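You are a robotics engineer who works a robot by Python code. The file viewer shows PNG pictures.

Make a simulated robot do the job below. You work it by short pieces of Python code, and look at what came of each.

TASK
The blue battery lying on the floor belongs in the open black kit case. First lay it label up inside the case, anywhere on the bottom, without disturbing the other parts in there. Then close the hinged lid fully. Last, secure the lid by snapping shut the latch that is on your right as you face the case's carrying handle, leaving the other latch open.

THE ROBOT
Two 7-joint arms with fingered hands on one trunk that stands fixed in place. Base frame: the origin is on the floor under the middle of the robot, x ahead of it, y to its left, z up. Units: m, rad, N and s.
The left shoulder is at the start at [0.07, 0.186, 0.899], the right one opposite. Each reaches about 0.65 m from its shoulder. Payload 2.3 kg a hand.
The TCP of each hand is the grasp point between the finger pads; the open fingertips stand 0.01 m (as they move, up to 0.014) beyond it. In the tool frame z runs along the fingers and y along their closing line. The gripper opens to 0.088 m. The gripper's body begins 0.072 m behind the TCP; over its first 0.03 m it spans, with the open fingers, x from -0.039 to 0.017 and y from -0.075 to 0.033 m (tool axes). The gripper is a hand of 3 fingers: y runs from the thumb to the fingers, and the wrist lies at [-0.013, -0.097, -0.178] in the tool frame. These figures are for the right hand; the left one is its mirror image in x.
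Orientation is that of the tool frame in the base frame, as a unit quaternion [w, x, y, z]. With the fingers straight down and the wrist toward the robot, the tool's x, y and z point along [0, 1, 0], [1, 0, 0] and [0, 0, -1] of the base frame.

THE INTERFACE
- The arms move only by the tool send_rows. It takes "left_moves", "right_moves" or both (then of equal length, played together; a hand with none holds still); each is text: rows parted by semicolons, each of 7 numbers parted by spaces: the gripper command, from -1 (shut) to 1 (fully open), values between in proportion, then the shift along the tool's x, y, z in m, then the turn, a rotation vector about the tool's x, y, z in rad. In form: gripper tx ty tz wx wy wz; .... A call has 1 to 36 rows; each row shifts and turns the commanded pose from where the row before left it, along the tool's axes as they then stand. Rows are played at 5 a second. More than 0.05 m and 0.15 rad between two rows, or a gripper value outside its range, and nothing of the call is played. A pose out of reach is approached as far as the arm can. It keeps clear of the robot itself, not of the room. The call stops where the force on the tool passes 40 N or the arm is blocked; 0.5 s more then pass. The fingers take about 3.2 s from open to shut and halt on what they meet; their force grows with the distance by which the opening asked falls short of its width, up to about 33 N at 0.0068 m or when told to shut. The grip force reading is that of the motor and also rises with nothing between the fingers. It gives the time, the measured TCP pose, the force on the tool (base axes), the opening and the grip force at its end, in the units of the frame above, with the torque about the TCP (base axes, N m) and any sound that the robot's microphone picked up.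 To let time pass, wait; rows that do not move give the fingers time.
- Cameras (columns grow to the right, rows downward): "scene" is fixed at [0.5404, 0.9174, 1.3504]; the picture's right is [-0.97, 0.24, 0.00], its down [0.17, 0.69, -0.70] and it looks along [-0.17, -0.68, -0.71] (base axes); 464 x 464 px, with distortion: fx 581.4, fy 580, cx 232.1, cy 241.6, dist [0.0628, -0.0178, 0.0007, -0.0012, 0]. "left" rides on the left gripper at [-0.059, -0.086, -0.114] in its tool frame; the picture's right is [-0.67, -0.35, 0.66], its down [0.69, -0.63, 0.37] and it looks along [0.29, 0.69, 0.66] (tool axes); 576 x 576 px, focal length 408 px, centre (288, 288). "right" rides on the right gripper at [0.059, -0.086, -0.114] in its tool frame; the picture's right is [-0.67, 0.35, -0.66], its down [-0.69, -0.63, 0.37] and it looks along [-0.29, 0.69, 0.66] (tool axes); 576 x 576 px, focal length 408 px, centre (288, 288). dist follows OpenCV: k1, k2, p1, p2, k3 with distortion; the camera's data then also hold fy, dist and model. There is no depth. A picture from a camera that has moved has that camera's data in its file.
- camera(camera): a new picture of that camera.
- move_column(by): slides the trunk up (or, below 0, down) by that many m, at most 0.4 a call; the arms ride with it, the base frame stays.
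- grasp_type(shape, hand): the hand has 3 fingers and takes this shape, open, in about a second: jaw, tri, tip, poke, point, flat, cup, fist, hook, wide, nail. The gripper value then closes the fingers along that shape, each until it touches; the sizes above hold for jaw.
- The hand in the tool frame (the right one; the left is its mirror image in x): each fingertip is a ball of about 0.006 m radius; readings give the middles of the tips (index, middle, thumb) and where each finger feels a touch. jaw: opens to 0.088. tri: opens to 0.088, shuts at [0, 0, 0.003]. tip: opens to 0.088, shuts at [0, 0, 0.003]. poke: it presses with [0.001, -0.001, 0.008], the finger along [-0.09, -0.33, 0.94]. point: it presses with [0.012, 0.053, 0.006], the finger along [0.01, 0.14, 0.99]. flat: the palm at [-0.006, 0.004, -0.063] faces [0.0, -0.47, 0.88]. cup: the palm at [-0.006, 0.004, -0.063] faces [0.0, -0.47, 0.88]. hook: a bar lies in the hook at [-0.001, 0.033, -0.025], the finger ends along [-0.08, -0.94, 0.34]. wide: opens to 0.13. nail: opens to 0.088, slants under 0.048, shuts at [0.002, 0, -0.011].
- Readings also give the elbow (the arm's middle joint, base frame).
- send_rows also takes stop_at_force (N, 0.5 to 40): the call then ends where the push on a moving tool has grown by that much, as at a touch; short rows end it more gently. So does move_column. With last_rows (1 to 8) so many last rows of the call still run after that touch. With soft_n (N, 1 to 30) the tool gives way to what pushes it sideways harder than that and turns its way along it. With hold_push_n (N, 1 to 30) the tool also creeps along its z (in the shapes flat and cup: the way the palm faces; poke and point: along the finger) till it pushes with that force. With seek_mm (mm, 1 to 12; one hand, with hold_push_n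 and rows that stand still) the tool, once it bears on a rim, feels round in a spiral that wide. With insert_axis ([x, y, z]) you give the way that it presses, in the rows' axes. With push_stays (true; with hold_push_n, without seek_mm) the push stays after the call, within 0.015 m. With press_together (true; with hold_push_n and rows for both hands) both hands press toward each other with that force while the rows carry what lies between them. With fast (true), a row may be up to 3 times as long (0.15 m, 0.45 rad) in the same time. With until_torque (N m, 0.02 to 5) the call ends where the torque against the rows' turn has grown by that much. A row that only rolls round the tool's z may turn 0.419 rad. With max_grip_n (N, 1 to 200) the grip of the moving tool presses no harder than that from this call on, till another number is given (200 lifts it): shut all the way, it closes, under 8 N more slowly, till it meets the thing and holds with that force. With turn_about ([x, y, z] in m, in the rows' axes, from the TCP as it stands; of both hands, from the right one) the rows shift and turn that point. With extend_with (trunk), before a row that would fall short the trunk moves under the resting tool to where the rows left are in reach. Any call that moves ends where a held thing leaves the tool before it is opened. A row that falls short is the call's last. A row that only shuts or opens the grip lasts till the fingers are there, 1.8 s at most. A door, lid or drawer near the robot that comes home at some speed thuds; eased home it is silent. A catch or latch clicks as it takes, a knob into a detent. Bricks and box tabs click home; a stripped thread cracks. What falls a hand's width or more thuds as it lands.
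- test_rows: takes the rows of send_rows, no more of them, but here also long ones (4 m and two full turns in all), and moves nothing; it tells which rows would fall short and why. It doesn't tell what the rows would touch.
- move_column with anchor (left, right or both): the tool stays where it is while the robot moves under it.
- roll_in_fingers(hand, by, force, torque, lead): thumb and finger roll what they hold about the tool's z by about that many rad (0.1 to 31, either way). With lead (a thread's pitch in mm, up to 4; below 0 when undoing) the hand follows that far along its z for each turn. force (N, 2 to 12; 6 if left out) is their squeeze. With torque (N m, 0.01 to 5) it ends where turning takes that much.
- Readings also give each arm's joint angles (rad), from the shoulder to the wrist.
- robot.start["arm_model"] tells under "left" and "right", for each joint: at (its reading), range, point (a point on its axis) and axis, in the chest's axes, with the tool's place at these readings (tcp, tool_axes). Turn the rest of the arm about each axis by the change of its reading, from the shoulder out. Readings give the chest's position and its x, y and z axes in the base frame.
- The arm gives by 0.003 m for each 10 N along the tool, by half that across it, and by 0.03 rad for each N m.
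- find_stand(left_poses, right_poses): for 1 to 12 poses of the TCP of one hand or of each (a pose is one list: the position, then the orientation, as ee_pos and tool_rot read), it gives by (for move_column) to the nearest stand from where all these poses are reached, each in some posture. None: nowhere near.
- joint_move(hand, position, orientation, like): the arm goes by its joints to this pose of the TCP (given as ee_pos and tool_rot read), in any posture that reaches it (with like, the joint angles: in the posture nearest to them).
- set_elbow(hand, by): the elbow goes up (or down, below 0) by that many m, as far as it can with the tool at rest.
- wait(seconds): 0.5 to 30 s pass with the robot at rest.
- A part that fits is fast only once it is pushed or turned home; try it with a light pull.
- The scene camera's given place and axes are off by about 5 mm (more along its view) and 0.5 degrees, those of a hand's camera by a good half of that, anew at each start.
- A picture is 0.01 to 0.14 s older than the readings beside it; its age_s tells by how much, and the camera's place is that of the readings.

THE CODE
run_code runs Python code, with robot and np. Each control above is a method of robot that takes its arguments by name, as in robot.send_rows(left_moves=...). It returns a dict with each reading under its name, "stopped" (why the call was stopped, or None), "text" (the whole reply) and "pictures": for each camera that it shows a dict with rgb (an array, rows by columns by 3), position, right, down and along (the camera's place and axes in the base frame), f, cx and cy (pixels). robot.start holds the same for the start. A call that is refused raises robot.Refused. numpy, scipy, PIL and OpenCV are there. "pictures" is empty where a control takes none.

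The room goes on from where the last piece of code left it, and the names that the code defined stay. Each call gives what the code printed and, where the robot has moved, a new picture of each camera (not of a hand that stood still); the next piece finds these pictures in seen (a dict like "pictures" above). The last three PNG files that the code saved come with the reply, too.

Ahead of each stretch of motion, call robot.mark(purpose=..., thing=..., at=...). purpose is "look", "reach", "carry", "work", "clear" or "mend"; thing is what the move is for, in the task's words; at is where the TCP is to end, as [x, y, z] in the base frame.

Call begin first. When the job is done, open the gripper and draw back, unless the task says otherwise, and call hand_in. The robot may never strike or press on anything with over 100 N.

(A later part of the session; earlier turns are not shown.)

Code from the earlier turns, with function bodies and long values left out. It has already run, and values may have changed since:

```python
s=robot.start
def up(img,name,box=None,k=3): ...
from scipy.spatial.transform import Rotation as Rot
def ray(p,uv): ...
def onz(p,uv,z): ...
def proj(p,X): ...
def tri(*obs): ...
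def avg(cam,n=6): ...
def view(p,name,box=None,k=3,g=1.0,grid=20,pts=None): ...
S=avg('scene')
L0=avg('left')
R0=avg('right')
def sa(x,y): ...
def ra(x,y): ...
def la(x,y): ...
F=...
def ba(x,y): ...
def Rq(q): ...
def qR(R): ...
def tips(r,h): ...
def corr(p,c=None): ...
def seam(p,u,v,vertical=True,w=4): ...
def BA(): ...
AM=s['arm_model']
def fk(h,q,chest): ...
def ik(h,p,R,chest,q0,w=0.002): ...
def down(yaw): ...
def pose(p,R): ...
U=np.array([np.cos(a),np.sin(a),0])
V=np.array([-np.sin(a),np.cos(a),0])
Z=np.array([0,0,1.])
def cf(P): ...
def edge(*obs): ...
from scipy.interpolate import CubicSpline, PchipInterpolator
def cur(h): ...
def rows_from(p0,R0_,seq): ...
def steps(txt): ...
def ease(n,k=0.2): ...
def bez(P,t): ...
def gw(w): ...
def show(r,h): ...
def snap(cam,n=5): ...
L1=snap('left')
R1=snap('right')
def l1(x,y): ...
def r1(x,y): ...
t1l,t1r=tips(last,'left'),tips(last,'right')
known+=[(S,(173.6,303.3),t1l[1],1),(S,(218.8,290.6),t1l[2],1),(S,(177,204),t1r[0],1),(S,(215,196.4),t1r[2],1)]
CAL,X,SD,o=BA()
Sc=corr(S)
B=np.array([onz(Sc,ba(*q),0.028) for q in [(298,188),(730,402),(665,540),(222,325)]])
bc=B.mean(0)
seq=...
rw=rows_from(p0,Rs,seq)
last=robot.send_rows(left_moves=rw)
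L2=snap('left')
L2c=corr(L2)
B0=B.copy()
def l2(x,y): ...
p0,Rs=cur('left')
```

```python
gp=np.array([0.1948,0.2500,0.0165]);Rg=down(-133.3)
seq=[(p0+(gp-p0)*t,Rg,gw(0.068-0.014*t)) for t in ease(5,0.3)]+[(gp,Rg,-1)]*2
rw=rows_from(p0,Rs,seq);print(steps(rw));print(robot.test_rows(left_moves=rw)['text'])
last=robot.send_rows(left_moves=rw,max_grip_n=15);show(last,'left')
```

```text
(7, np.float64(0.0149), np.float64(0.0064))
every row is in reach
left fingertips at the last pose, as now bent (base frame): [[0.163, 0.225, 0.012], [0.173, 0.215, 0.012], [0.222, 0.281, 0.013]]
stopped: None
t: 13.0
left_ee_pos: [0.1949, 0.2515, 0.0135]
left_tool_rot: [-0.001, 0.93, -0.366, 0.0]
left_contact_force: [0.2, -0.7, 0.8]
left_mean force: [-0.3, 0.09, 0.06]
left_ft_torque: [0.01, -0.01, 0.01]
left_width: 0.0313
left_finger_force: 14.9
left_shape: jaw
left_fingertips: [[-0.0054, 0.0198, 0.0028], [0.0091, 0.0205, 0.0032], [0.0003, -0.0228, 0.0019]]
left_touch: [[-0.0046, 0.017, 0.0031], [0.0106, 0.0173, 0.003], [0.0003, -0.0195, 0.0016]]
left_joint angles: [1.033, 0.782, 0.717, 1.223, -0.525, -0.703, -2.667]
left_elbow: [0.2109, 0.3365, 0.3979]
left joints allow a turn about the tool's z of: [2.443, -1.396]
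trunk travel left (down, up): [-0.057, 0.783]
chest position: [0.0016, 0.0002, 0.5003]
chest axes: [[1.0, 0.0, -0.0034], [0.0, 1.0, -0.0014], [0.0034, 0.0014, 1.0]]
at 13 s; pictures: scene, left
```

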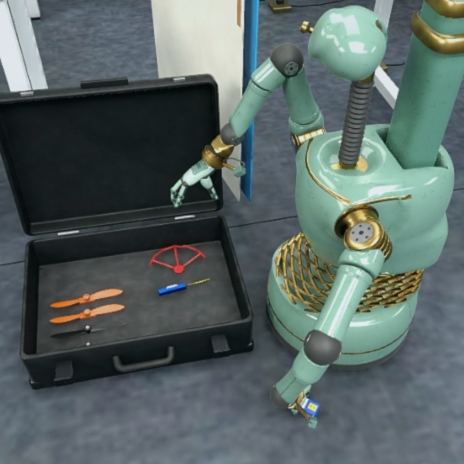

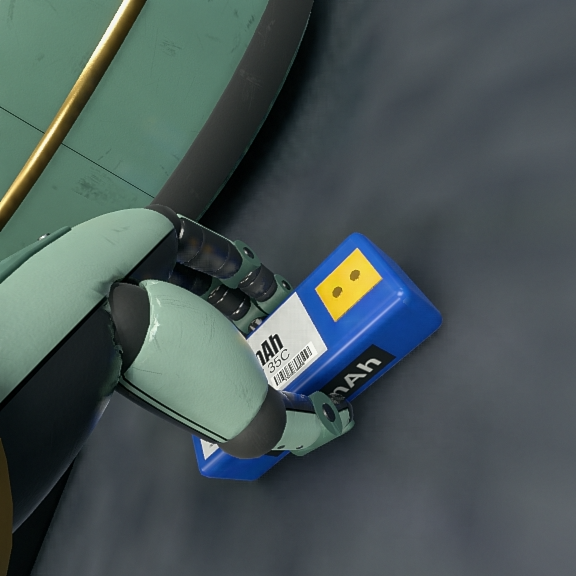

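```python
def spl(W):
    W=np.array(W,float);d=np.r_[0,np.cumsum(np.linalg.norm(np.diff(W,axis=0),axis=1))];return CubicSpline(d/d[-1],W,bc_type='natural')
L3=snap('left',2)
p0,Rs=cur('left')
c=spl([p0,[.205,.255,.09],[.27,.22,.19],[.35,.11,.228],[.403,0.0,.208],[.414,-.043,.14],[.415,-.047,.072]])
n=26;T=ease(n,0.18)
sm=lambda t:(lambda x:x*x*(3-2*x))(np.clip(t,0,1))
seq=[(c(t),down(-133+93*sm((t-0.05)/0.75)),-1) for t in T]
rw=rows_from(p0,Rs,seq);print(steps(rw))
tt=robot.test_rows(left_moves=rw+'; -1 0 0 0.022 0 0 0')['text'];print(tt)
print(np.array([q[0] for q in seq]))
if tt.startswith('every row'):
    robot.mark(purpose='carry',thing='blue battery',at=[0.415,-0.047,0.055])
    last=robot.send_rows(left_moves=rw);show(last,'left')
```

```text
(26, np.float64(0.0292), np.float64(0.1433))
every row is in reach
left fingertips at the last pose, as now bent (base frame): [[0.425, -0.066, 0.049], [0.436, -0.055, 0.049], [0.396, -0.034, 0.05]]
[[ 0.1953  0.2521  0.0205]
 [ 0.196   0.2532  0.0334]
 [ 0.1977  0.2545  0.052 ]
 [ 0.2015  0.2553  0.0761]
 [ 0.2092  0.2541  0.1023]
 [ 0.2208  0.2504  0.1273]
 [ 0.2353  0.2438  0.1506]
 [ 0.2516  0.2342  0.1712]
 [ 0.2684  0.2214  0.1886]
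 [ 0.2849  0.2053  0.2021]
 [ 0.3009  0.1863  0.2122]
 [ 0.3164  0.1649  0.2193]
 [ 0.3314  0.1417  0.2242]
 [ 0.346   0.1171  0.2273]
 [ 0.3602  0.0916  0.2293]
 [ 0.3737  0.0661  0.2294]
 [ 0.3859  0.0412  0.2263]
 [ 0.3963  0.0177  0.2186]
 [ 0.4042 -0.0035  0.2052]
 [ 0.4095 -0.0217  0.1854]
 [ 0.4126 -0.0356  0.1612]
 [ 0.4142 -0.0442  0.1348]
 [ 0.4148 -0.0472  0.1106]
 [ 0.415  -0.0476  0.0919]
 [ 0.415  -0.0472  0.079 ]
 [ 0.415  -0.047   0.072 ]]
stopped: None
t: 18.7
left_ee_pos: [0.4137, -0.0483, 0.0742]
left_tool_rot: [-0.001, 0.908, 0.42, 0.002]
left_contact_force: [-0.5, -0.7, -2.6]
left_ft_torque: [0.0, -0.02, -0.01]
left_width: 0.0308
left_finger_force: 15.1
left_shape: jaw
left_fingertips: [[-0.0054, 0.0198, 0.0028], [0.0102, 0.0211, 0.0033], [0.0003, -0.0228, 0.0019]]
left_touch: [[-0.0053, 0.0167, 0.003], [0.0095, 0.0177, 0.0031], [-0.0002, -0.019, 0.0016]]
left_joint angles: [1.358, -0.272, 0.37, 1.052, 0.204, 0.269, -0.855]
left_elbow: [0.2786, 0.1163, 0.4314]
left joints allow a turn about the tool's z of: [0.698, -0.698]
trunk travel left (down, up): [-0.057, 0.783]
chest position: [0.0027, -0.0, 0.4999]
chest axes: [[1.0, 0.0, -0.0046], [0.0, 1.0, 0.0013], [0.0046, -0.0013, 1.0]]
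at 19 s; pictures: scene, left
```

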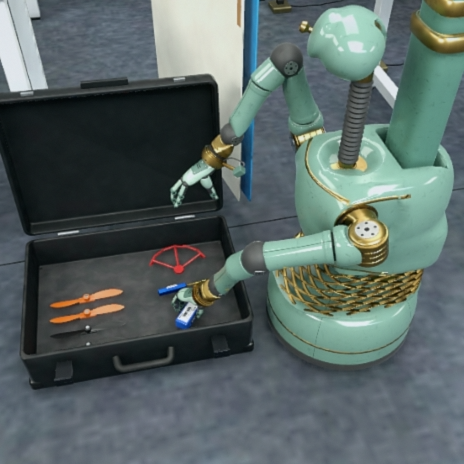

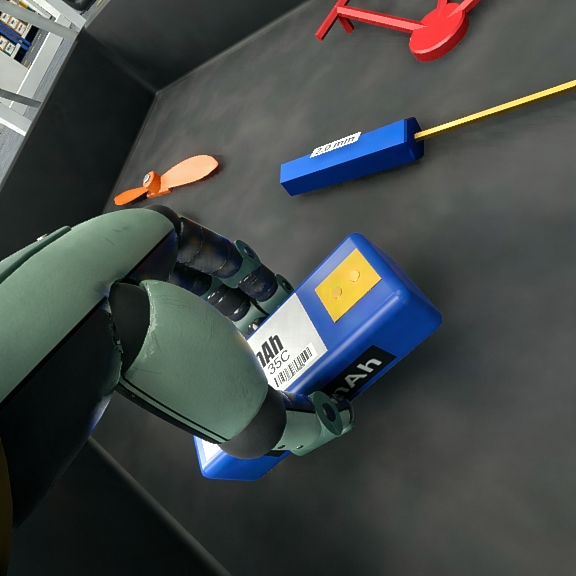

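```python
L4=snap('left',3)
last=robot.send_rows(left_moves='; '.join(['-1 0 0 0.005 0 0 0']*2+['-1 0 0 0.003 0 0 0']*6),stop_at_force=3);show(last,'left')
```

```text
stopped: stopped in row 7 (left hand): the force on the tool changed by as much as was asked; the commanded pose now lies on the row's line, as far along as the tool got
t: 20.6
left_ee_pos: [0.4137, -0.0493, 0.0527]
left_tool_rot: [-0.002, 0.908, 0.419, 0.002]
left_contact_force: [0.1, -0.3, -0.3]
left_ft_torque: [-0.03, -0.04, -0.02]
left_width: 0.0305
left_finger_force: 14.9
left_shape: jaw
left_fingertips: [[-0.0054, 0.0198, 0.0028], [0.0093, 0.0219, 0.0031], [-0.0003, -0.0232, 0.0018]]
left_touch: [[-0.0049, 0.0179, 0.0028], [0.0087, 0.0168, 0.0028], [-0.0011, -0.0193, 0.0013]]
left_joint angles: [1.244, -0.286, 0.346, 0.897, 0.187, 0.22, -0.862]
left_elbow: [0.2697, 0.114, 0.4087]
left joints allow a turn about the tool's z of: [0.524, -0.524]
trunk travel left (down, up): [-0.057, 0.783]
chest position: [0.0025, -0.0, 0.4999]
chest axes: [[1.0, 0.0, -0.0042], [0.0, 1.0, 0.0012], [0.0042, -0.0012, 1.0]]
stopped in row 7 (left hand): the force on the tool changed by as much as was asked; the commanded pose now lies on the row's line, as far along as the tool got
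at 21 s; pictures: scene, left
```

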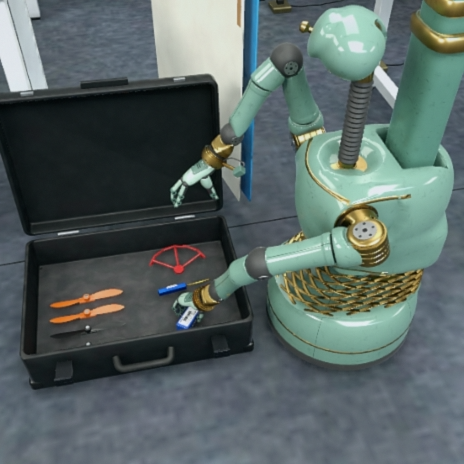

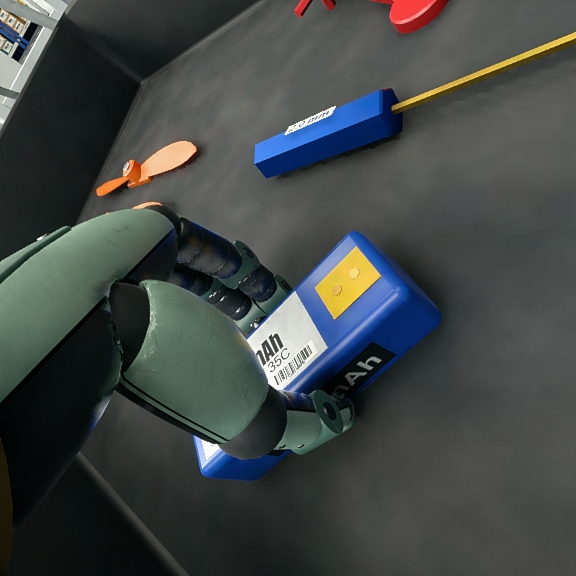

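```python
L5=snap('left',3);st5=last
def totool(r,h,P): return Rq(r[h+'_tool_rot']).T@(P-np.array(r[h+'_ee_pos']))
def onx(p,uv,r,h,x):
    o,d=ray(corr(p),uv);o=totool(r,h,o);d=Rq(r[h+'_tool_rot']).T@d;return o+d*(x-o[0])/d[0]
for nm,uv,x in [('thumb ring',(213,131),0.005),('thumb mcp',(206.5,115),-0.005),('mid DIP',(154,146),.017),('mid PIP',(154,133.5),.019),('mid MCP',(167,110),.015),('cuff',(216,72),0.01),('wrist',(247,32),0.013)]:
    print(nm,onx(S,uv,s,'left',x))
print('right hand, scene+own cam')
for nm,a_,b_ in [('thumb ring',(210,45),(219.5,457)),('idx DIP',(166,53.3),(302,262)),('idx PIP',(169.5,43.5),(328.5,249.5)),('thumb mcp',(204.5,33),(305,425)),('thumb base',(198,16),(435,325)),('idx mcp',(173.5,24),(410,238))]:
    Y,e=tri((corr(S),a_),(corr(R0),b_));print(nm,totool(s,'right',Y),e)
view(L5,'a.png',(100,180,400,500),4,0.55,20,proj(corr(L5),tips(last,'left')))
S2=snap('scene');view(S2,'b.png',(150,220,300,350),8,0.6,10)
```

```text
thumb ring [ 0.005  -0.0425 -0.0175]
thumb mcp [-0.005  -0.0345 -0.0425]
mid DIP [ 0.017   0.0556 -0.0126]
mid PIP [ 0.019   0.0536 -0.0374]
mid MCP [ 0.015   0.03   -0.0737]
cuff [ 0.01   -0.0477 -0.1244]
wrist [ 0.013  -0.0927 -0.1823]
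right hand, scene+own cam
thumb ring [ 0.0085 -0.0449 -0.0145] [0.0002, 0.0002]
idx DIP [ 0.0113  0.045  -0.0081] [0.0004, 0.0004]
idx PIP [ 0.013   0.0367 -0.0286] [0.0004, 0.0004]
thumb mcp [ 0.0032 -0.0354 -0.0382] [0.0003, 0.0003]
thumb base [ 0.0093 -0.0227 -0.0766] [0.0004, 0.0004]
idx mcp [ 0.0065  0.025  -0.0629] [0.001, 0.001]
at 21 s; pictures: a.png, b.png
```

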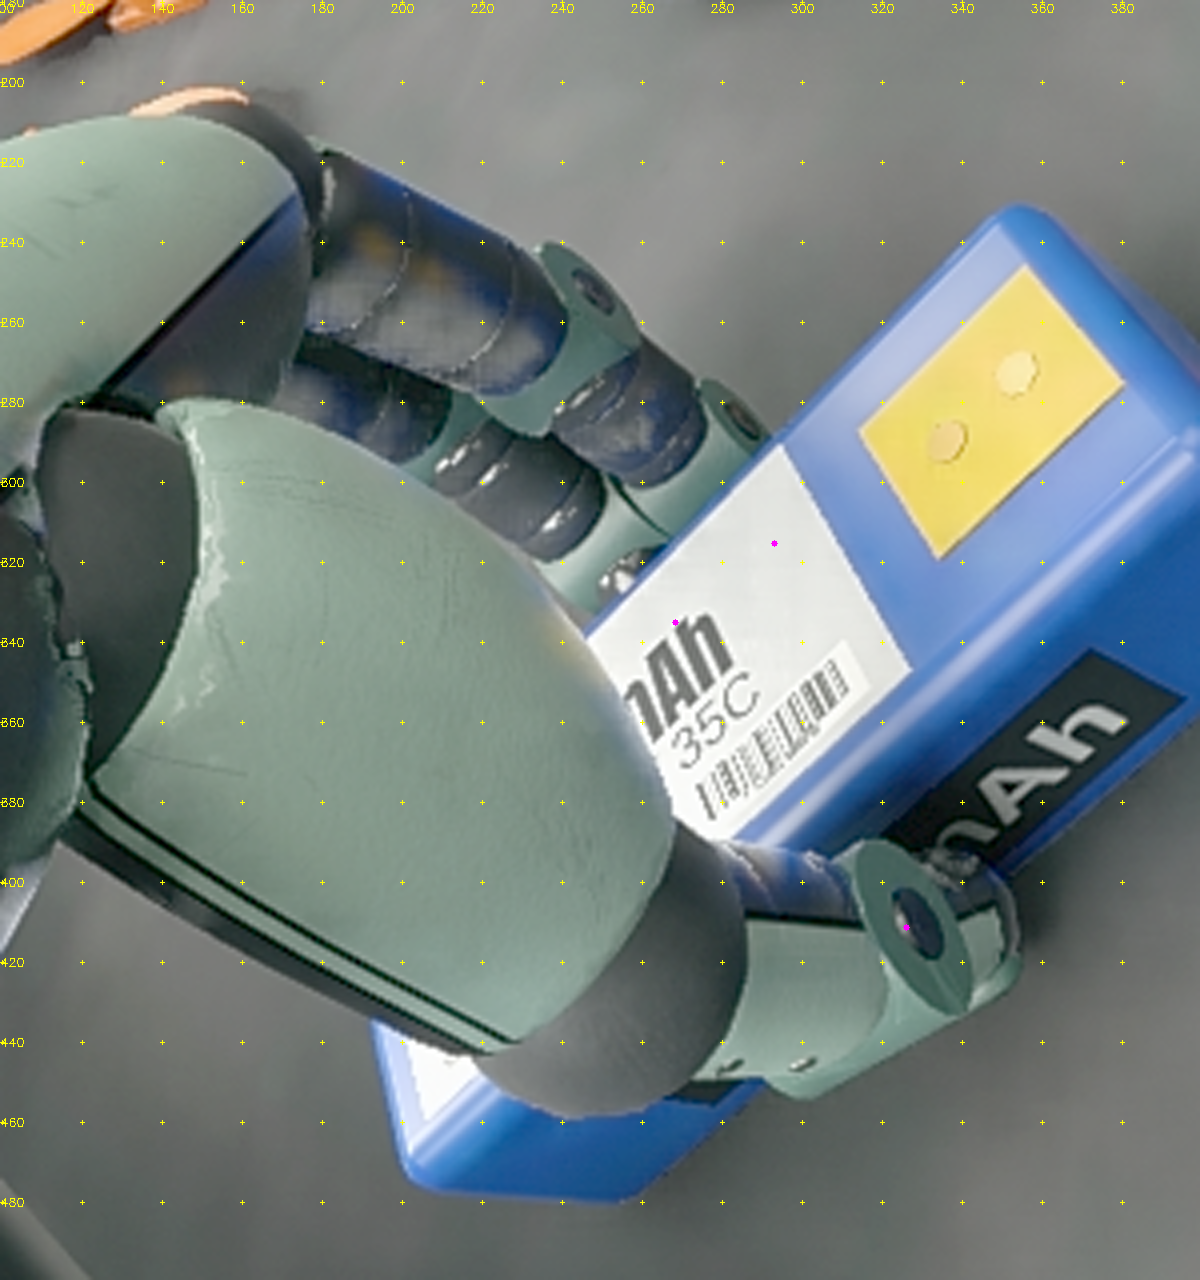

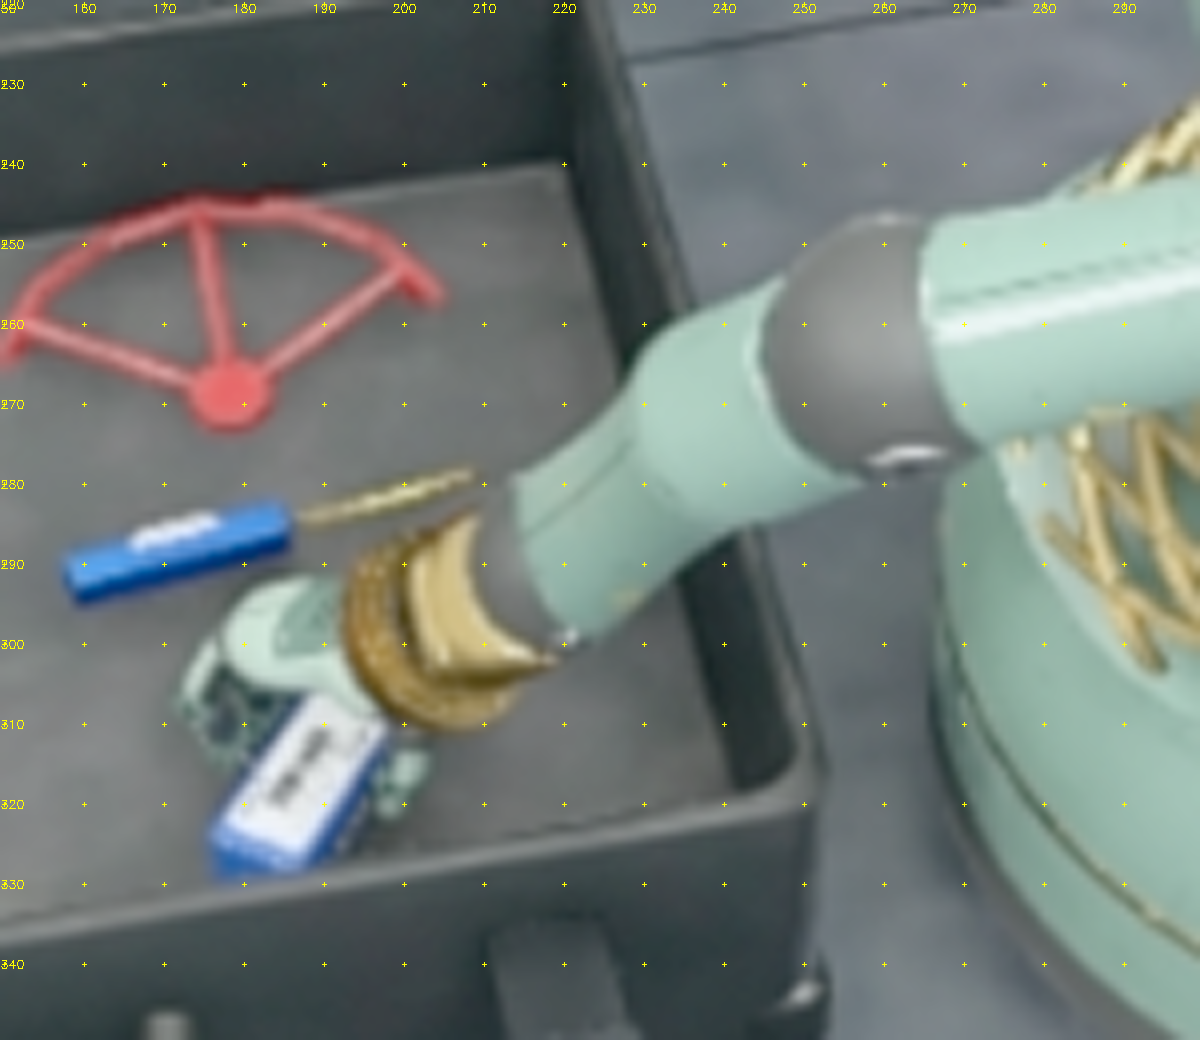

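```python
H=np.array([0.5392,-0.3522,0.142])
def lidax(th):
    t=np.radians(th);return V*np.cos(t)+Z*np.sin(t),-V*np.sin(t)+Z*np.cos(t)
def lidp(th,u,r,t):
    rh,th_=lidax(th);return H+u*U+r*rh+t*th_
def lidc(th,P):
    rh,th_=lidax(th);d=np.array(P)-H;return np.stack([d@U,d@rh,d@th_],-1)
def lidR(th,phi,beta,roll=0):
    rh,t_=lidax(th);f,b=np.radians([phi,beta]);h=np.cos(f)*U-np.sin(f)*rh
    z=h*np.cos(b)-t_*np.sin(b);y=h*np.sin(b)+t_*np.cos(b)
    return Rot.from_rotvec(h*np.radians(roll)).as_matrix()@np.stack([np.cross(y,z),y,z],1)
def hand(h,w):
    y=w/2+0.006;sl=np.radians(np.interp(w,[0,.031,.067,.088],[60,40,5,-18]))
    tt=np.array([0,-y,.002]);ip=tt-0.018*np.array([0,np.sin(sl),np.cos(sl)])
    segs=[('thumb',tt,ip,.006,.008),('thumb2',ip,[0,-.036,-.04],.008,.011),('thumb3',[0,-.036,-.04],[.005,-.024,-.075],.012,.015),
     ('index',[.005,y,.003],[.007,.02+y*.55,-.01],.006,.007),('index2',[.007,.02+y*.55,-.01],[.007,.037,-.029],.007,.009),('index3',[.007,.037,-.029],[.005,.025,-.063],.009,.01),
     ('middle',[-.009,y,.003],[-.01,.015+y*.8,-.012],.006,.007),('middle2',[-.01,.015+y*.8,-.012],[-.012,.052,-.036],.007,.009),('middle3',[-.012,.052,-.036],[-.013,.03,-.072],.009,.01),
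     ('palm',[-.004,.012,-.078],[-.006,-.025,-.105],.018,.022),('cuff',[-.01,-.048,-.124],[-.013,-.097,-.178],.037,.03),('cam',[.062,-.092,-.12],[.064,-.096,-.124],.022,.022)]
    out=[]
    for n,a_,b_,r0,r1_ in segs:
        for t in np.linspace(0,1,5):
            p=np.array(a_)*(1-t)+np.array(b_)*t
            out.append((n,p*([1,1,1] if h=='right' else [-1,1,1]),r0*(1-t)+r1_*t))
    return [o[0] for o in out],np.array([o[1] for o in out]),np.array([o[2] for o in out])
def sdb(P,lo,hi):
    lo,hi=np.array(lo),np.array(hi);q=np.abs(P-(lo+hi)/2)-(hi-lo)/2;return np.linalg.norm(np.maximum(q,0),axis=1)+np.minimum(q.max(1),0)
LP=np.array([0.420,-0.031])
def clear(h,p,R,w,th,la_=11,skip=()):
    n,Q,rad=hand(h,w);W=p+Q@R.T;Ld=lidc(th,W);C=lidc(0,W)
    ca,sa_=np.cos(np.radians(la_)),np.sin(np.radians(la_));d=C[:,1:]-LP;La=np.stack([C[:,0],d@[ca,sa_],d@[-sa_,ca]],1)
    D={'lidtop':sdb(Ld,[-.29,.008,.034],[.29,.41,.045]),'lidfront':sdb(Ld,[-.29,.399,0],[.29,.41,.045]),'lidside':sdb(Ld,[-.29,.008,0],[-.278,.41,.045]),'lip':sdb(Ld,[-.06,.41,.021],[.06,.432,.031]),'keeper':sdb(Ld,[-.205,.41,.02],[-.17,.417,.03]),
       'front':sdb(C,[-.29,.398,-.14],[.29,.41,-.002]),'side':sdb(C,[-.29,.008,-.14],[-.278,.41,-.002]),'handle':sdb(C,[-.08,.41,-.063],[.08,.458,-.045]),
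       'latch':np.minimum(sdb(La,[-.21,0,-.003],[-.168,.062,.003]),sdb(La,[-.212,.055,-.012],[-.166,.063,.008])),'floor':W[:,2],'cab':sdb(W,[0.05,-1,0],[.2,-.52,1.5])}
    b=min(((v-rad).min(),k,n[(v-rad).argmin()]) for k,v in D.items() if k not in skip);return (round(float(b[0]),4),b[1],b[2])
chest=np.array(last['chest position'])
q=np.array(last['right_joint angles']);RP=[]
for th in (100,90,80,70,60,55):
    p,R=lidp(th,-.235,.379,.021),lidR(th,70,20);q,e=ik('right',p,R,chest,q);J=fk('right',q,chest)[2];RP.append(pose(p,R))
    print('R',th,p,q.round(2),round(e,4),'elb',J[3],'wr',J[5],clear('right',p,R,.05,th))
print(robot.find_stand(right_poses=RP)['text'])
q=np.array(last['left_joint angles']);LPs=[]
for th in (0,10,20,30,40,50,55,60):
    p,R=lidp(th,-.03,.408,.033),lidR(th,55,38);q,e=ik('left',p,R,chest,q);J=fk('left',q,chest)[2];LPs.append(pose(p,R))
    print('L',th,p,q.round(2),round(e,4),'elb',J[3],'wr',J[5],clear('left',p,R,.036,th,skip=('lip','lidtop','lidfront')),robot.find_stand(left_poses=LPs[-1:])['text'])
for v,z in ((.475,-.02),(.42,.045)):
    p,R=lidp(0,-.18,v,z),lidR(0,70,38);q,e=ik('left',p,R,chest,q);print('latch',p,q.round(2),e,robot.find_stand(left_poses=[pose(p,R)])['text'])
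```

```text
R 100 [ 0.3011 -0.4297  0.5116] [ 2.96  0.16 -1.06  1.54  0.33 -1.1   0.52] 0.0001 elb [ 0.1202 -0.2426  0.7168] wr [ 0.2207 -0.4288  0.6978] (-0.003, 'lidfront', 'thumb2')
R 90 [ 0.3036 -0.3643  0.521 ] [ 2.96 -0.26 -1.04  1.89  0.46 -0.97  0.5 ] 0.0 elb [ 0.1212 -0.146   0.7203] wr [ 0.2244 -0.3311  0.7048] (-0.003, 'lidfront', 'thumb2')
R 80 [ 0.3061 -0.2982  0.5189] [ 2.96 -0.39 -0.85  1.89  0.35 -0.99  0.73] 0.0396 elb [ 0.1234 -0.1142  0.7116] wr [ 0.2623 -0.2749  0.7056] (-0.003, 'lidfront', 'thumb2')
R 70 [ 0.3085 -0.2335  0.5053] [ 2.96 -0.39 -0.23  1.74 -0.21 -1.15  1.57] 0.075 elb [ 0.1296 -0.1032  0.7058] wr [ 0.334  -0.1525  0.6755] (-0.003, 'lidfront', 'thumb2')
R 60 [ 0.3109 -0.1721  0.4807] [ 2.96  0.16  0.84  2.16 -0.99 -1.58  2.76] 0.0001 elb [ 0.1254 -0.2046  0.722 ] wr [ 0.2353 -0.0509  0.6248] (-0.003, 'lidfront', 'thumb2')
R 55 [ 0.312  -0.1432  0.4645] [ 2.88 -0.04  0.89  2.09 -0.94 -1.59  2.84] 0.0 elb [ 0.1417 -0.1584  0.7164] wr [ 0.2367 -0.01    0.5977] (-0.003, 'lidfront', 'thumb2')
by: 0.1
L 0 [0.5247 0.0566 0.175 ] [ 0.98  0.05 -0.39  0.21 -0.79  1.23  0.75] 0.0159 elb [0.2473 0.2062 0.3557] wr [0.4113 0.225  0.2221] (0.0113, 'front', 'thumb') by: None
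L 10 [0.5243 0.0447 0.2453] [ 1.09  0.07 -0.52  0.04 -0.92  1.17  0.99] 0.0257 elb [0.2624 0.2138 0.3783] wr [0.4564 0.2222 0.292 ] (0.0575, 'keeper', 'cam') by: 0.0
L 20 [0.5234 0.0208 0.3126] [ 1.33 -0.   -0.69  0.04 -1.08  1.13  1.29] 0.0541 elb [0.2877 0.2007 0.4298] wr [0.4964 0.1919 0.3911] (0.0575, 'keeper', 'cam') by: 0.0
L 30 [ 0.522  -0.0145  0.3746] [ 1.59 -0.16 -0.89  0.04 -1.28  1.09  1.68] 0.061 elb [0.2982 0.1679 0.4904] wr [0.5057 0.124  0.5036] (0.0575, 'keeper', 'cam') by: 0.0
L 40 [ 0.5203 -0.0599  0.4295] [ 1.79 -0.36 -1.06  0.04 -1.45  1.07  2.03] 0.0444 elb [0.2874 0.1251 0.5388] wr [0.4754 0.0398 0.589 ] (0.0575, 'keeper', 'cam') by: 0.1
L 50 [ 0.5182 -0.1143  0.4758] [ 2.32 -0.39  0.39  0.81 -2.85  0.6   2.12] 0.0049 elb [0.2349 0.0908 0.6275] wr [ 0.4164 -0.0197  0.6258] (0.0575, 'keeper', 'cam') by: 0.1
L 55 [ 0.5171 -0.1442  0.4951] [ 2.37 -0.39  0.44  0.82 -2.85  0.59  2.09] 0.0345 elb [0.2289 0.0899 0.6343] wr [ 0.4067 -0.0263  0.6379] (0.0575, 'keeper', 'cam') by: None
L 60 [ 0.5159 -0.1758  0.5118] [ 2.41 -0.39  0.49  0.84 -2.85  0.57  2.05] 0.065 elb [0.2229 0.0889 0.6404] wr [ 0.3965 -0.0334  0.6459] (0.0575, 'keeper', 'cam') by: None
latch [0.3774 0.1293 0.122 ] [ 0.7   0.39  0.98  0.21 -2.33  1.57  0.61] 0.007133632582417533 by: None
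latch [0.3753 0.0743 0.187 ] [ 1.06  0.72  0.98  1.2  -2.37  1.08  0.35] 9.080246366607112e-05 by: 0.0
at 21 s; pictures: scene
```

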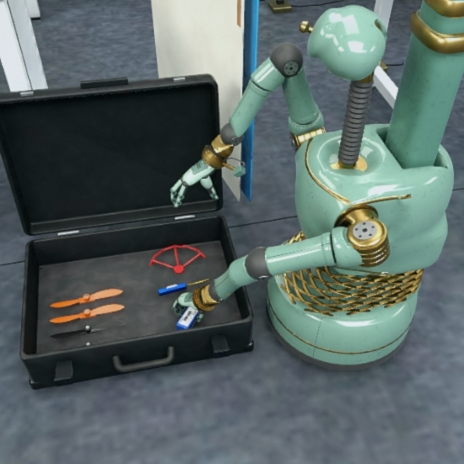

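```python
Z0={}
for h in ('left','right'):
    m=AM[h];R=np.eye(3);t=np.zeros(3);ax=[];pt=[]
    for i in range(7):
        p=np.array(m['point'][i]);pt.append(R@p+t);ax.append(R@m['axis'][i])
        Ri=Rot.from_rotvec(np.array(m['axis'][i])*(-m['at'][i])).as_matrix();t=R@(p-Ri@p)+t;R=R@Ri
    Z0[h]=dict(ax=np.array(ax),pt=np.array(pt),tcp=R@m['tcp']+t,R=R@np.array(m['tool_axes']).T)
    print(h,Z0[h])
S2c=corr(S2)
for nm,uv,y in [('head c',(350,43),0),('nose',(301,27),0),('neck base',(350,165),0),('neck top',(357,82),0),('chest front',(296,160),0),('chest low',(298,230),0)]:
    o,d=ray(S2c,uv);print(nm,o+d*(y-o[1])/d[1])
for uv in [(239,201),(243,0),(222,177),(152,0),(158,76),(250,201),(259,0)]:
    o,d=ray(S2c,uv);print(uv,o+d*(-0.535-o[1])/d[1],onz(S2c,uv,0))
view(S2,'a.png',None,3,0.7,40)
```

```text
left {'ax': array([[ 0.    , -1.    ,  0.0003],
       [ 1.    , -0.    ,  0.0037],
       [-0.0038,  0.0003,  1.    ],
       [ 0.0001,  1.    , -0.0003],
       [-0.0037,  0.0003,  1.    ],
       [-0.0001, -1.    ,  0.0003],
       [-0.0037,  0.0004,  1.    ]]), 'pt': array([[ 0.0667,  0.1325, -0.0001],
       [ 0.0667,  0.1862, -0.0001],
       [ 0.067 ,  0.1862, -0.0688],
       [ 0.0446,  0.1861, -0.229 ],
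       [ 0.0679,  0.1861, -0.2965],
       [ 0.0684,  0.1861, -0.4401],
       [ 0.0687,  0.1861, -0.4951]]), 'tcp': array([ 0.0395,  0.1733, -0.6405]), 'R': array([[ 0.0001,  0.8009, -0.5989],
       [ 1.    , -0.0003, -0.0002],
       [-0.0003, -0.5989, -0.8009]])}
right {'ax': array([[ 0.    , -1.    ,  0.0003],
       [-1.    , -0.    , -0.0037],
       [ 0.0037, -0.0002, -1.    ],
       [ 0.    ,  1.    , -0.0002],
       [ 0.0037, -0.0002, -1.    ],
       [-0.    , -1.    ,  0.0003],
       [ 0.0036, -0.0002, -1.    ]]), 'pt': array([[ 0.0667, -0.1319,  0.    ],
       [ 0.0667, -0.1857,  0.    ],
       [ 0.067 , -0.1857, -0.0686],
       [ 0.0445, -0.1857, -0.2288],
       [ 0.0678, -0.1857, -0.2962],
       [ 0.0684, -0.1858, -0.4399],
       [ 0.0685, -0.1857, -0.4948]]), 'tcp': array([ 0.0395, -0.1731, -0.6403]), 'R': array([[ 0.0001,  0.8008, -0.5989],
       [ 1.    , -0.0002, -0.0002],
       [-0.0003, -0.5989, -0.8008]])}
head c [0.0921 0.     0.8377]
nose [0.1895 0.     0.8785]
neck base [0.0439 0.     0.5496]
neck top [0.0639 0.     0.7552]
chest front [0.1714 0.     0.5862]
chest low [0.1468 0.     0.3722]
(239, 201) [ 0.1501 -0.535   0.0001] [ 0.1501 -0.5351  0.    ]
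(243, 0) [ 0.1512 -0.535   0.6959] [-0.2664 -2.0909  0.    ]
(222, 177) [ 0.21   -0.535   0.1185] [ 0.178  -0.6754  0.    ]
(152, 0) [ 0.3854 -0.535   0.7173] [ 0.2072 -2.1934  0.    ]
(158, 76) [ 0.3888 -0.535   0.5097] [ 0.2956 -1.4211  0.    ]
(250, 201) [ 0.1104 -0.535  -0.008 ] [ 0.1129 -0.5264  0.    ]
(259, 0) [ 0.1081 -0.535   0.6918] [-0.3499 -2.072   0.    ]
at 21 s; pictures: a.png
```

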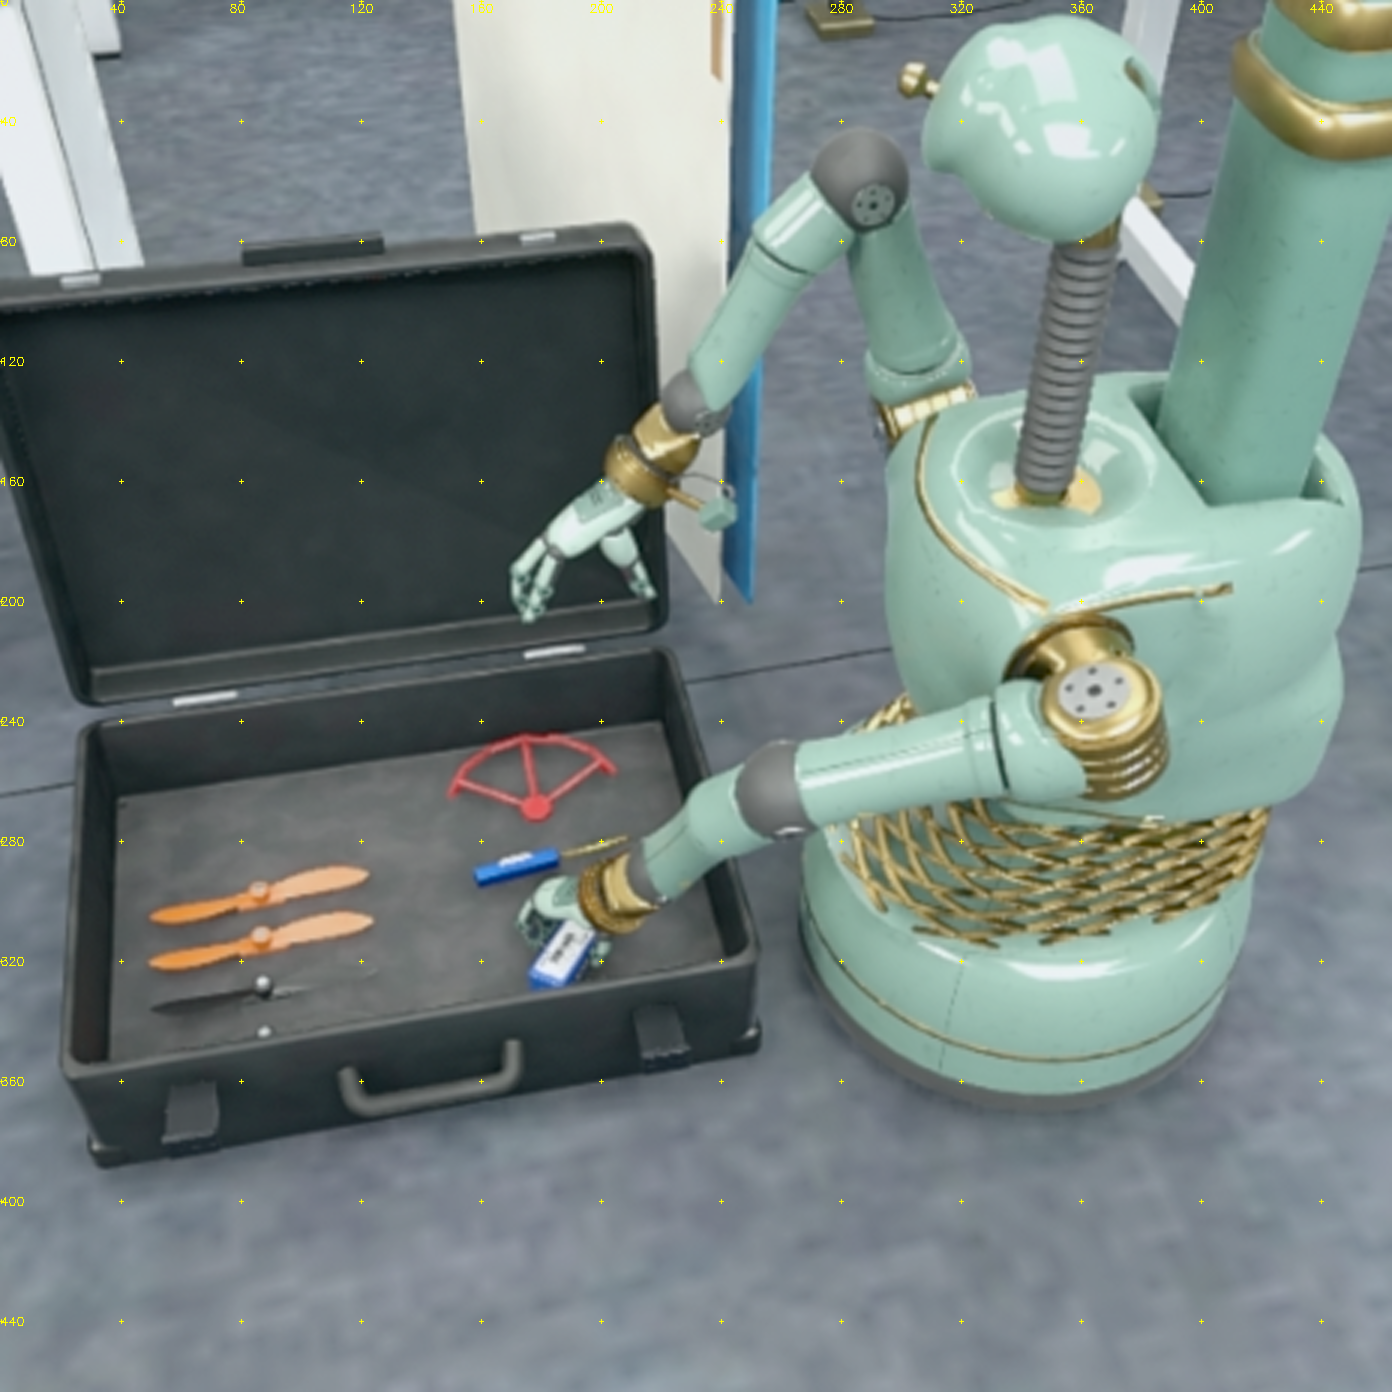

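```python
def rv(ax,q): return Rot.from_rotvec(np.outer(np.atleast_1d(q),ax)).as_matrix()
wrap=lambda x:(x+np.pi)%(2*np.pi)-np.pi
Q4=np.linspace(0.215,2.513,200)
def wl(q4): 
    e=np.array([-0.023,0,-0.2288]);return e+rv([0,1,0],q4)@np.array([0.023,0,-0.2112])
D4=np.linalg.norm(wl(Q4),axis=1)
def body(P,cz):
    d=np.maximum(np.hypot(P[...,0]-0.01,P[...,1])-0.145,P[...,2]-cz-0.06)
    d=np.minimum(d,np.maximum(np.hypot(P[...,0],P[...,1])-0.2,P[...,2]-0.17))
    d=np.minimum(d,np.linalg.norm(P-[0.1,0,cz+0.34],axis=-1)-0.095)
    return d
def aik(h,p,R,cz,n=53):
    sg=1 if h=='left' else -1
    sh=np.array([0.0695,0.186*sg,cz]);Wp=p+R@np.array([0.0128*sg,-0.0969,-0.1778]);w=Wp-sh;d=np.linalg.norm(w)
    if d>D4[0] or d<D4[-1]: return None
    q4=np.interp(-d,-D4,Q4);q3=np.linspace(-2.56,2.56,n);R3=rv([0,0,sg],q3);a_=R3@wl(q4)[0]
    rho=np.hypot(a_[:,1],a_[:,2]);ok=rho>abs(w[1]);out=[]
    if not ok.any(): return None
    q3,R3,a_,rho=q3[ok],R3[ok],a_[ok],rho[ok]
    for s2 in (1,-1):
        q2=wrap(s2*np.arccos(w[1]/rho)-np.arctan2(a_[:,2],a_[:,1]))*sg
        R2=rv([sg,0,0],q2);b=np.einsum('nij,nj->ni',R2,a_)
        q1=wrap(np.arctan2(w[2],w[0])-np.arctan2(b[:,2],b[:,0])-1)+1
        R123=rv([0,-1,0],q1)@R2@R3;E=sh+R123@np.array([-0.023,0,-0.2288])
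        M=(R123@rv([0,1,0],q4)).transpose(0,2,1)@R@Z0[h]['R'].T
        e=Rot.from_matrix(M).as_euler('ZYZ')
        bd=np.min([body(E*(1-t)+Wp*t,cz)-0.035 for t in (0,.33,.66,1)],0)
        for f in (0,1):
            out.append(np.c_[q1,q2,q3,q3*0+q4,wrap(e[:,0]+f*np.pi)*sg,-e[:,1]*(1-2*f),wrap(e[:,2]+f*np.pi)*sg,bd])
    out=np.vstack(out);lo,hi=np.array(AM[h]['range']).T;lo=lo.copy();lo[3]=0.35
    mg=np.minimum(np.minimum(out[:,:7]-lo,hi-out[:,:7]).min(1),(out[:,7]-0.01)*6)
    return out,mg
def marg(h,p,R,cz):
    r=aik(h,p,R,cz);return -1 if r is None else r[1].max()
import warnings;warnings.filterwarnings('ignore')
r_=aik('left',*cur('left'),0.5);i=np.abs(r_[0][:,:7]-last['left_joint angles']).sum(1).argmin();print(r_[0][i],r_[1][i])
fl=np.diag([-1,-1,1])
for cz in (0.5,0.45):
  print('cz',cz,'LEFT th=0..70')
  for phi,beta,roll in [(30,38,0),(40,38,0),(45,38,0),(35,30,0),(35,45,0),(35,38,-15),(45,38,-20),(45,30,-20)]:
    print(phi,beta,roll,np.array([marg('left',lidp(th,-.035,.41,.033),lidR(th,phi,beta,roll),cz) for th in range(0,80,10)]).round(2))
  print('RIGHT th=100..0')
  for nm,u,r,phi,beta,flip in [('front',-.235,.38,50,20,0),('front',-.235,.38,70,35,0),('front',-.235,.38,90,30,0),('front',-.235,.38,110,30,0),('front',-.12,.38,45,20,0),('front',-.12,.38,45,35,0),('front',-.12,.38,30,35,0),('front',-.12,.38,60,30,0),('lip',-.035,.41,35,38,0),('lip',-.035,.41,20,38,0),('lip',-.035,.41,20,45,0),('lip',-.035,.41,10,45,0),('lip',-.035,.41,0,50,0),('front',-.12,.39,20,45,0)]:
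    print(nm,u,phi,beta,np.array([marg('right',lidp(th,u,r,.025),lidR(th,phi,beta),cz) for th in range(100,-10,-10)]).round(2))
```

```text
[ 1.2224 -0.3097  0.2954  0.8416  0.1635  0.1802 -0.796   0.0889] 0.09176562074622968
cz 0.5 LEFT th=0..70
30 38 0 [ 0.63  0.83  0.75  0.7   0.63  0.31 -1.   -1.  ]
40 38 0 [ 0.39  0.96  0.84  0.78  0.63  0.33 -1.   -1.  ]
45 38 0 [ 0.17  0.95  0.91  0.85  0.69  0.33 -1.   -1.  ]
35 30 0 [ 0.19  0.89  0.84  0.72  0.74  0.44 -0.03 -1.  ]
35 45 0 [ 0.69  0.93  0.78  0.78  0.57  0.2  -1.   -1.  ]
35 38 -15 [ 0.43  0.93  0.82  0.75  0.69  0.35 -1.   -1.  ]
45 38 -20 [-1.    0.87  0.97  0.89  0.72  0.35 -1.   -1.  ]
45 30 -20 [-1.    0.8   0.97  0.84  0.78  0.47 -1.   -1.  ]
RIGHT th=100..0
front -0.235 50 20 [ 0.45  0.15  0.07 -1.   -0.06 -0.13 -0.11 -0.25 -0.34 -1.   -1.  ]
front -0.235 70 35 [ 0.37  0.28  0.1   0.22  0.19  0.22  0.15 -0.11 -0.33 -1.   -1.  ]
front -0.235 90 30 [ 0.31  0.32  0.06  0.1   0.17  0.27  0.02 -0.23 -1.   -1.   -1.  ]
front -0.235 110 30 [-1.    0.19  0.24  0.13  0.19  0.08 -0.12 -1.   -1.   -1.   -1.  ]
front -0.12 45 20 [ 0.55  0.46  0.4   0.31  0.35  0.3   0.1  -0.01 -0.18 -1.   -1.  ]
front -0.12 45 35 [ 0.59  0.57  0.51  0.35  0.32  0.41  0.29  0.08 -0.04 -1.   -1.  ]
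front -0.12 30 35 [ 0.83  0.56  0.29  0.12  0.07  0.16  0.31  0.12  0.09  0.01 -1.  ]
front -0.12 60 30 [ 0.56  0.4   0.39  0.35  0.36  0.41  0.15 -0.06 -1.   -1.   -1.  ]
lip -0.035 35 38 [ 0.46  0.86  0.78  0.68  0.62  0.6   0.39  0.2  -0.09 -1.   -1.  ]
lip -0.035 20 38 [ 0.84  0.92  0.65  0.48  0.43  0.49  0.49  0.35  0.23 -1.   -1.  ]
lip -0.035 20 45 [ 0.64  0.99  0.75  0.55  0.46  0.49  0.59  0.4   0.29 -0.04 -1.  ]
lip -0.035 10 45 [ 0.79  0.96  0.67  0.47  0.38  0.4   0.53  0.5   0.44  0.2  -1.  ]
lip -0.035 0 50 [0.7  1.03 0.73 0.52 0.4  0.39 0.47 0.66 0.6  0.39 0.05]
front -0.12 20 45 [ 0.79  0.64  0.34  0.12  0.01  0.04  0.2   0.27  0.18  0.18 -0.09]
cz 0.45 LEFT th=0..70
30 38 0 [ 0.83  0.82  0.66  0.69  0.61  0.27 -1.   -1.  ]
40 38 0 [ 0.8   0.94  0.76  0.78  0.66  0.28 -1.   -1.  ]
45 38 0 [ 0.69  1.02  0.83  0.84  0.67  0.26 -1.   -1.  ]
35 30 0 [ 0.73  0.92  0.72  0.69  0.71  0.41 -1.   -1.  ]
35 45 0 [ 0.89  0.84  0.71  0.8   0.56  0.14 -1.   -1.  ]
35 38 -15 [ 0.83  0.91  0.72  0.74  0.67  0.31 -1.   -1.  ]
45 38 -20 [ 0.56  1.01  0.88  0.89  0.69  0.27 -1.   -1.  ]
45 30 -20 [ 0.42  0.98  0.86  0.81  0.76  0.42 -1.   -1.  ]
RIGHT th=100..0
front -0.235 50 20 [ 0.43  0.18  0.11  0.17  0.06 -0.08 -0.12 -0.25 -0.32 -1.   -1.  ]
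front -0.235 70 35 [ 0.26  0.3   0.1   0.19  0.09  0.16  0.12 -0.11 -0.34 -1.   -1.  ]
front -0.235 90 30 [-1.    0.28  0.09  0.    0.08  0.13 -0.01 -0.24 -1.   -1.   -1.  ]
front -0.235 110 30 [-1.   -0.15  0.08  0.12  0.07 -0.04 -0.19 -1.   -1.   -1.   -1.  ]
front -0.12 45 20 [ 0.49  0.41  0.39  0.28  0.3   0.32  0.1  -0.05 -0.12 -1.   -1.  ]
front -0.12 45 35 [ 0.51  0.5   0.48  0.41  0.34  0.36  0.33  0.07 -0.08 -0.27 -1.  ]
front -0.12 30 35 [ 0.76  0.69  0.44  0.27  0.19  0.23  0.31  0.15  0.07  0.07 -1.  ]
front -0.12 60 30 [ 0.32  0.36  0.34  0.27  0.32  0.36  0.17 -0.06 -0.36 -1.   -1.  ]
lip -0.035 35 38 [-0.02  0.73  0.67  0.63  0.56  0.56  0.42  0.21 -0.01 -1.   -1.  ]
lip -0.035 20 38 [ 0.69  0.89  0.79  0.61  0.53  0.56  0.53  0.32  0.25  0.01 -1.  ]
lip -0.035 20 45 [ 0.46  0.89  0.89  0.69  0.58  0.57  0.63  0.42  0.28  0.08 -1.  ]
lip -0.035 10 45 [ 0.69  0.92  0.77  0.58  0.47  0.45  0.54  0.5   0.42  0.27 -0.04]
lip -0.035 0 50 [0.65 0.99 0.8  0.6  0.47 0.42 0.47 0.61 0.6  0.44 0.24]
front -0.12 20 45 [0.88 0.76 0.47 0.25 0.13 0.11 0.21 0.27 0.14 0.16 0.09]
at 21 s; pictures: none, as the robot has not moved
```

```python
def tool_ray_x(cam,uv,x):
    r,p=(s,L0) if cam=='left' else (s,R0);return onx(p,uv,r,cam,x)
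for w,uv,ip,idp in [(.087,(350,453),(243,245),(268,257)),(.067,(346,449),(0,0),(0,0)),(.031,(329,410.5),(247.5,252),(285,283.5))]:
    print(w,'ring',tool_ray_x('left',uv,-0.008),'PIP',tool_ray_x('left',ip,-.014),'DIP',tool_ray_x('left',idp,-.012))
print('mcp',tool_ray_x('left',(249,420),-0.002),tool_ray_x('left',(255,420),-0.002))
def gripR(th,beta,az,roll):
    # thumb line (tip -> base knuckle) keeps its direction; roll about it
    R=lidR(th,az,beta);ax=R@np.array([0,0.2,0.98]);return Rot.from_rotvec(ax/np.linalg.norm(ax)*np.radians(roll)).as_matrix()@R
def grip(th,beta,az,roll,tip=(-.046,.422,.012),w=None):
    R=gripR(th,beta,az,roll);t_=lidax(th)[1]
    if w is None: w=(0.051-tip[2])/(R[:,1]@t_)-.012
    return lidp(th,*tip)-R@np.array([0,-w/2-.006,.002]),R,w
for beta in (40,45,50,55):
  for az in (0,5):
    for roll in (15,25,35):
        p,R,w=grip(0,beta,az,roll)
        ft=lidc(0,p+np.array([[.005,w/2+.006,.003],[-.009,w/2+.006,.003]])@R.T)
        print(beta,az,roll,'w %.3f'%w,ft.round(3).tolist(),clear('right',p,R,w,0,skip=('lip','lidtop')),[round(float(marg('right',p,R,cz)),2) for cz in (.5,.47,.445)],round(min(marg('right',*grip(t,beta,az,roll)[:2],.5) for t in range(10,101,10)),2))
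```

```text
0.087 ring [-0.008  -0.0419 -0.0091] PIP [-0.014   0.0426 -0.0235] DIP [-0.012   0.0515 -0.0031]
0.067 ring [-0.008  -0.0408 -0.0102] PIP [-0.014   0.1453 -0.1214] DIP [-0.012   0.1553 -0.1218]
0.031 ring [-0.008  -0.0278 -0.0089] PIP [-0.014   0.0384 -0.0227] DIP [-0.012   0.0341 -0.0008]
mcp [-0.002  -0.0323 -0.039 ] [-0.002  -0.0319 -0.0367]
40 0 15 w 0.041 [[-0.011, 0.413, 0.052], [-0.013, 0.4, 0.048]] (-0.0079, 'lidfront', 'cuff') [-1.0, -1.0, 0.06] 0.23
40 0 25 w 0.045 [[-0.01, 0.403, 0.052], [-0.013, 0.39, 0.047]] (-0.0082, 'lidfront', 'cuff') [-1.0, -1.0, 0.02] 0.21
40 0 35 w 0.052 [[-0.008, 0.39, 0.053], [-0.012, 0.379, 0.046]] (-0.0078, 'lidfront', 'cuff') [-1.0, -1.0, -0.02] 0.19
40 5 15 w 0.041 [[-0.012, 0.41, 0.052], [-0.015, 0.397, 0.048]] (-0.0059, 'lidfront', 'cuff') [-1.0, -1.0, -1.0] 0.15
40 5 25 w 0.045 [[-0.012, 0.4, 0.052], [-0.016, 0.388, 0.047]] (-0.0065, 'lidfront', 'cuff') [-1.0, -1.0, -1.0] 0.12
40 5 35 w 0.052 [[-0.011, 0.387, 0.053], [-0.016, 0.376, 0.046]] (-0.0068, 'lidfront', 'cuff') [-1.0, -1.0, -1.0] 0.1
45 0 15 w 0.045 [[-0.005, 0.412, 0.051], [-0.007, 0.399, 0.048]] (-0.0026, 'lidfront', 'middle') [-1.0, -0.03, 0.1] 0.27
45 0 25 w 0.050 [[-0.004, 0.401, 0.052], [-0.007, 0.388, 0.047]] (-0.003, 'lidfront', 'thumb3') [-1.0, -1.0, 0.06] 0.25
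45 0 35 w 0.058 [[-0.001, 0.387, 0.053], [-0.006, 0.376, 0.046]] (-0.0059, 'lidfront', 'thumb3') [-1.0, -1.0, 0.04] 0.23
45 5 15 w 0.045 [[-0.006, 0.409, 0.051], [-0.009, 0.395, 0.048]] (-0.0011, 'lidfront', 'middle') [-1.0, -1.0, -0.03] 0.19
45 5 25 w 0.050 [[-0.006, 0.397, 0.052], [-0.01, 0.385, 0.047]] (0.0003, 'lidfront', 'thumb3') [-1.0, -1.0, -0.1] 0.16
45 5 35 w 0.058 [[-0.004, 0.383, 0.053], [-0.01, 0.372, 0.046]] (-0.003, 'lidfront', 'thumb3') [-1.0, -1.0, -1.0] 0.15
50 0 15 w 0.051 [[0.003, 0.411, 0.051], [0.0, 0.397, 0.048]] (-0.0022, 'lidfront', 'middle') [-1.0, 0.03, 0.12] 0.29
50 0 25 w 0.056 [[0.004, 0.398, 0.052], [0.001, 0.386, 0.047]] (-0.0028, 'lidfront', 'thumb3') [-1.0, -0.03, 0.09] 0.27
50 0 35 w 0.065 [[0.007, 0.383, 0.053], [0.002, 0.371, 0.046]] (-0.0063, 'lidfront', 'thumb3') [-1.0, -0.08, 0.07] 0.26
50 5 15 w 0.051 [[0.001, 0.407, 0.051], [-0.002, 0.393, 0.048]] (0.0003, 'lidfront', 'index') [-1.0, -1.0, 0.01] 0.22
50 5 25 w 0.056 [[0.002, 0.394, 0.052], [-0.003, 0.382, 0.047]] (-0.0003, 'lidfront', 'thumb3') [-1.0, -1.0, -0.04] 0.2
50 5 35 w 0.065 [[0.004, 0.378, 0.053], [-0.002, 0.367, 0.046]] (-0.004, 'lidfront', 'thumb3') [-1.0, -1.0, -0.08] 0.19
55 0 15 w 0.059 [[0.012, 0.409, 0.051], [0.009, 0.395, 0.048]] (-0.002, 'lidfront', 'thumb3') [-1.0, 0.04, 0.13] 0.12
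55 0 25 w 0.065 [[0.014, 0.395, 0.052], [0.01, 0.382, 0.047]] (-0.0043, 'lidfront', 'thumb3') [-1.0, 0.0, 0.1] -0.0
55 0 35 w 0.076 [[0.018, 0.377, 0.052], [0.012, 0.365, 0.046]] (-0.0073, 'lidfront', 'thumb3') [-1.0, -0.04, 0.08] -1
55 5 15 w 0.059 [[0.011, 0.404, 0.051], [0.007, 0.391, 0.048]] (0.0001, 'lidfront', 'index') [-1.0, -1.0, 0.03] -0.03
55 5 25 w 0.065 [[0.012, 0.39, 0.052], [0.006, 0.377, 0.047]] (-0.0023, 'lidfront', 'thumb3') [-1.0, -1.0, -0.01] -1
55 5 35 w 0.076 [[0.014, 0.372, 0.052], [0.007, 0.361, 0.046]] (-0.0061, 'lidfront', 'thumb3') [-1.0, -1.0, -0.04] -1
at 21 s; pictures: none, as the robot has not moved
```

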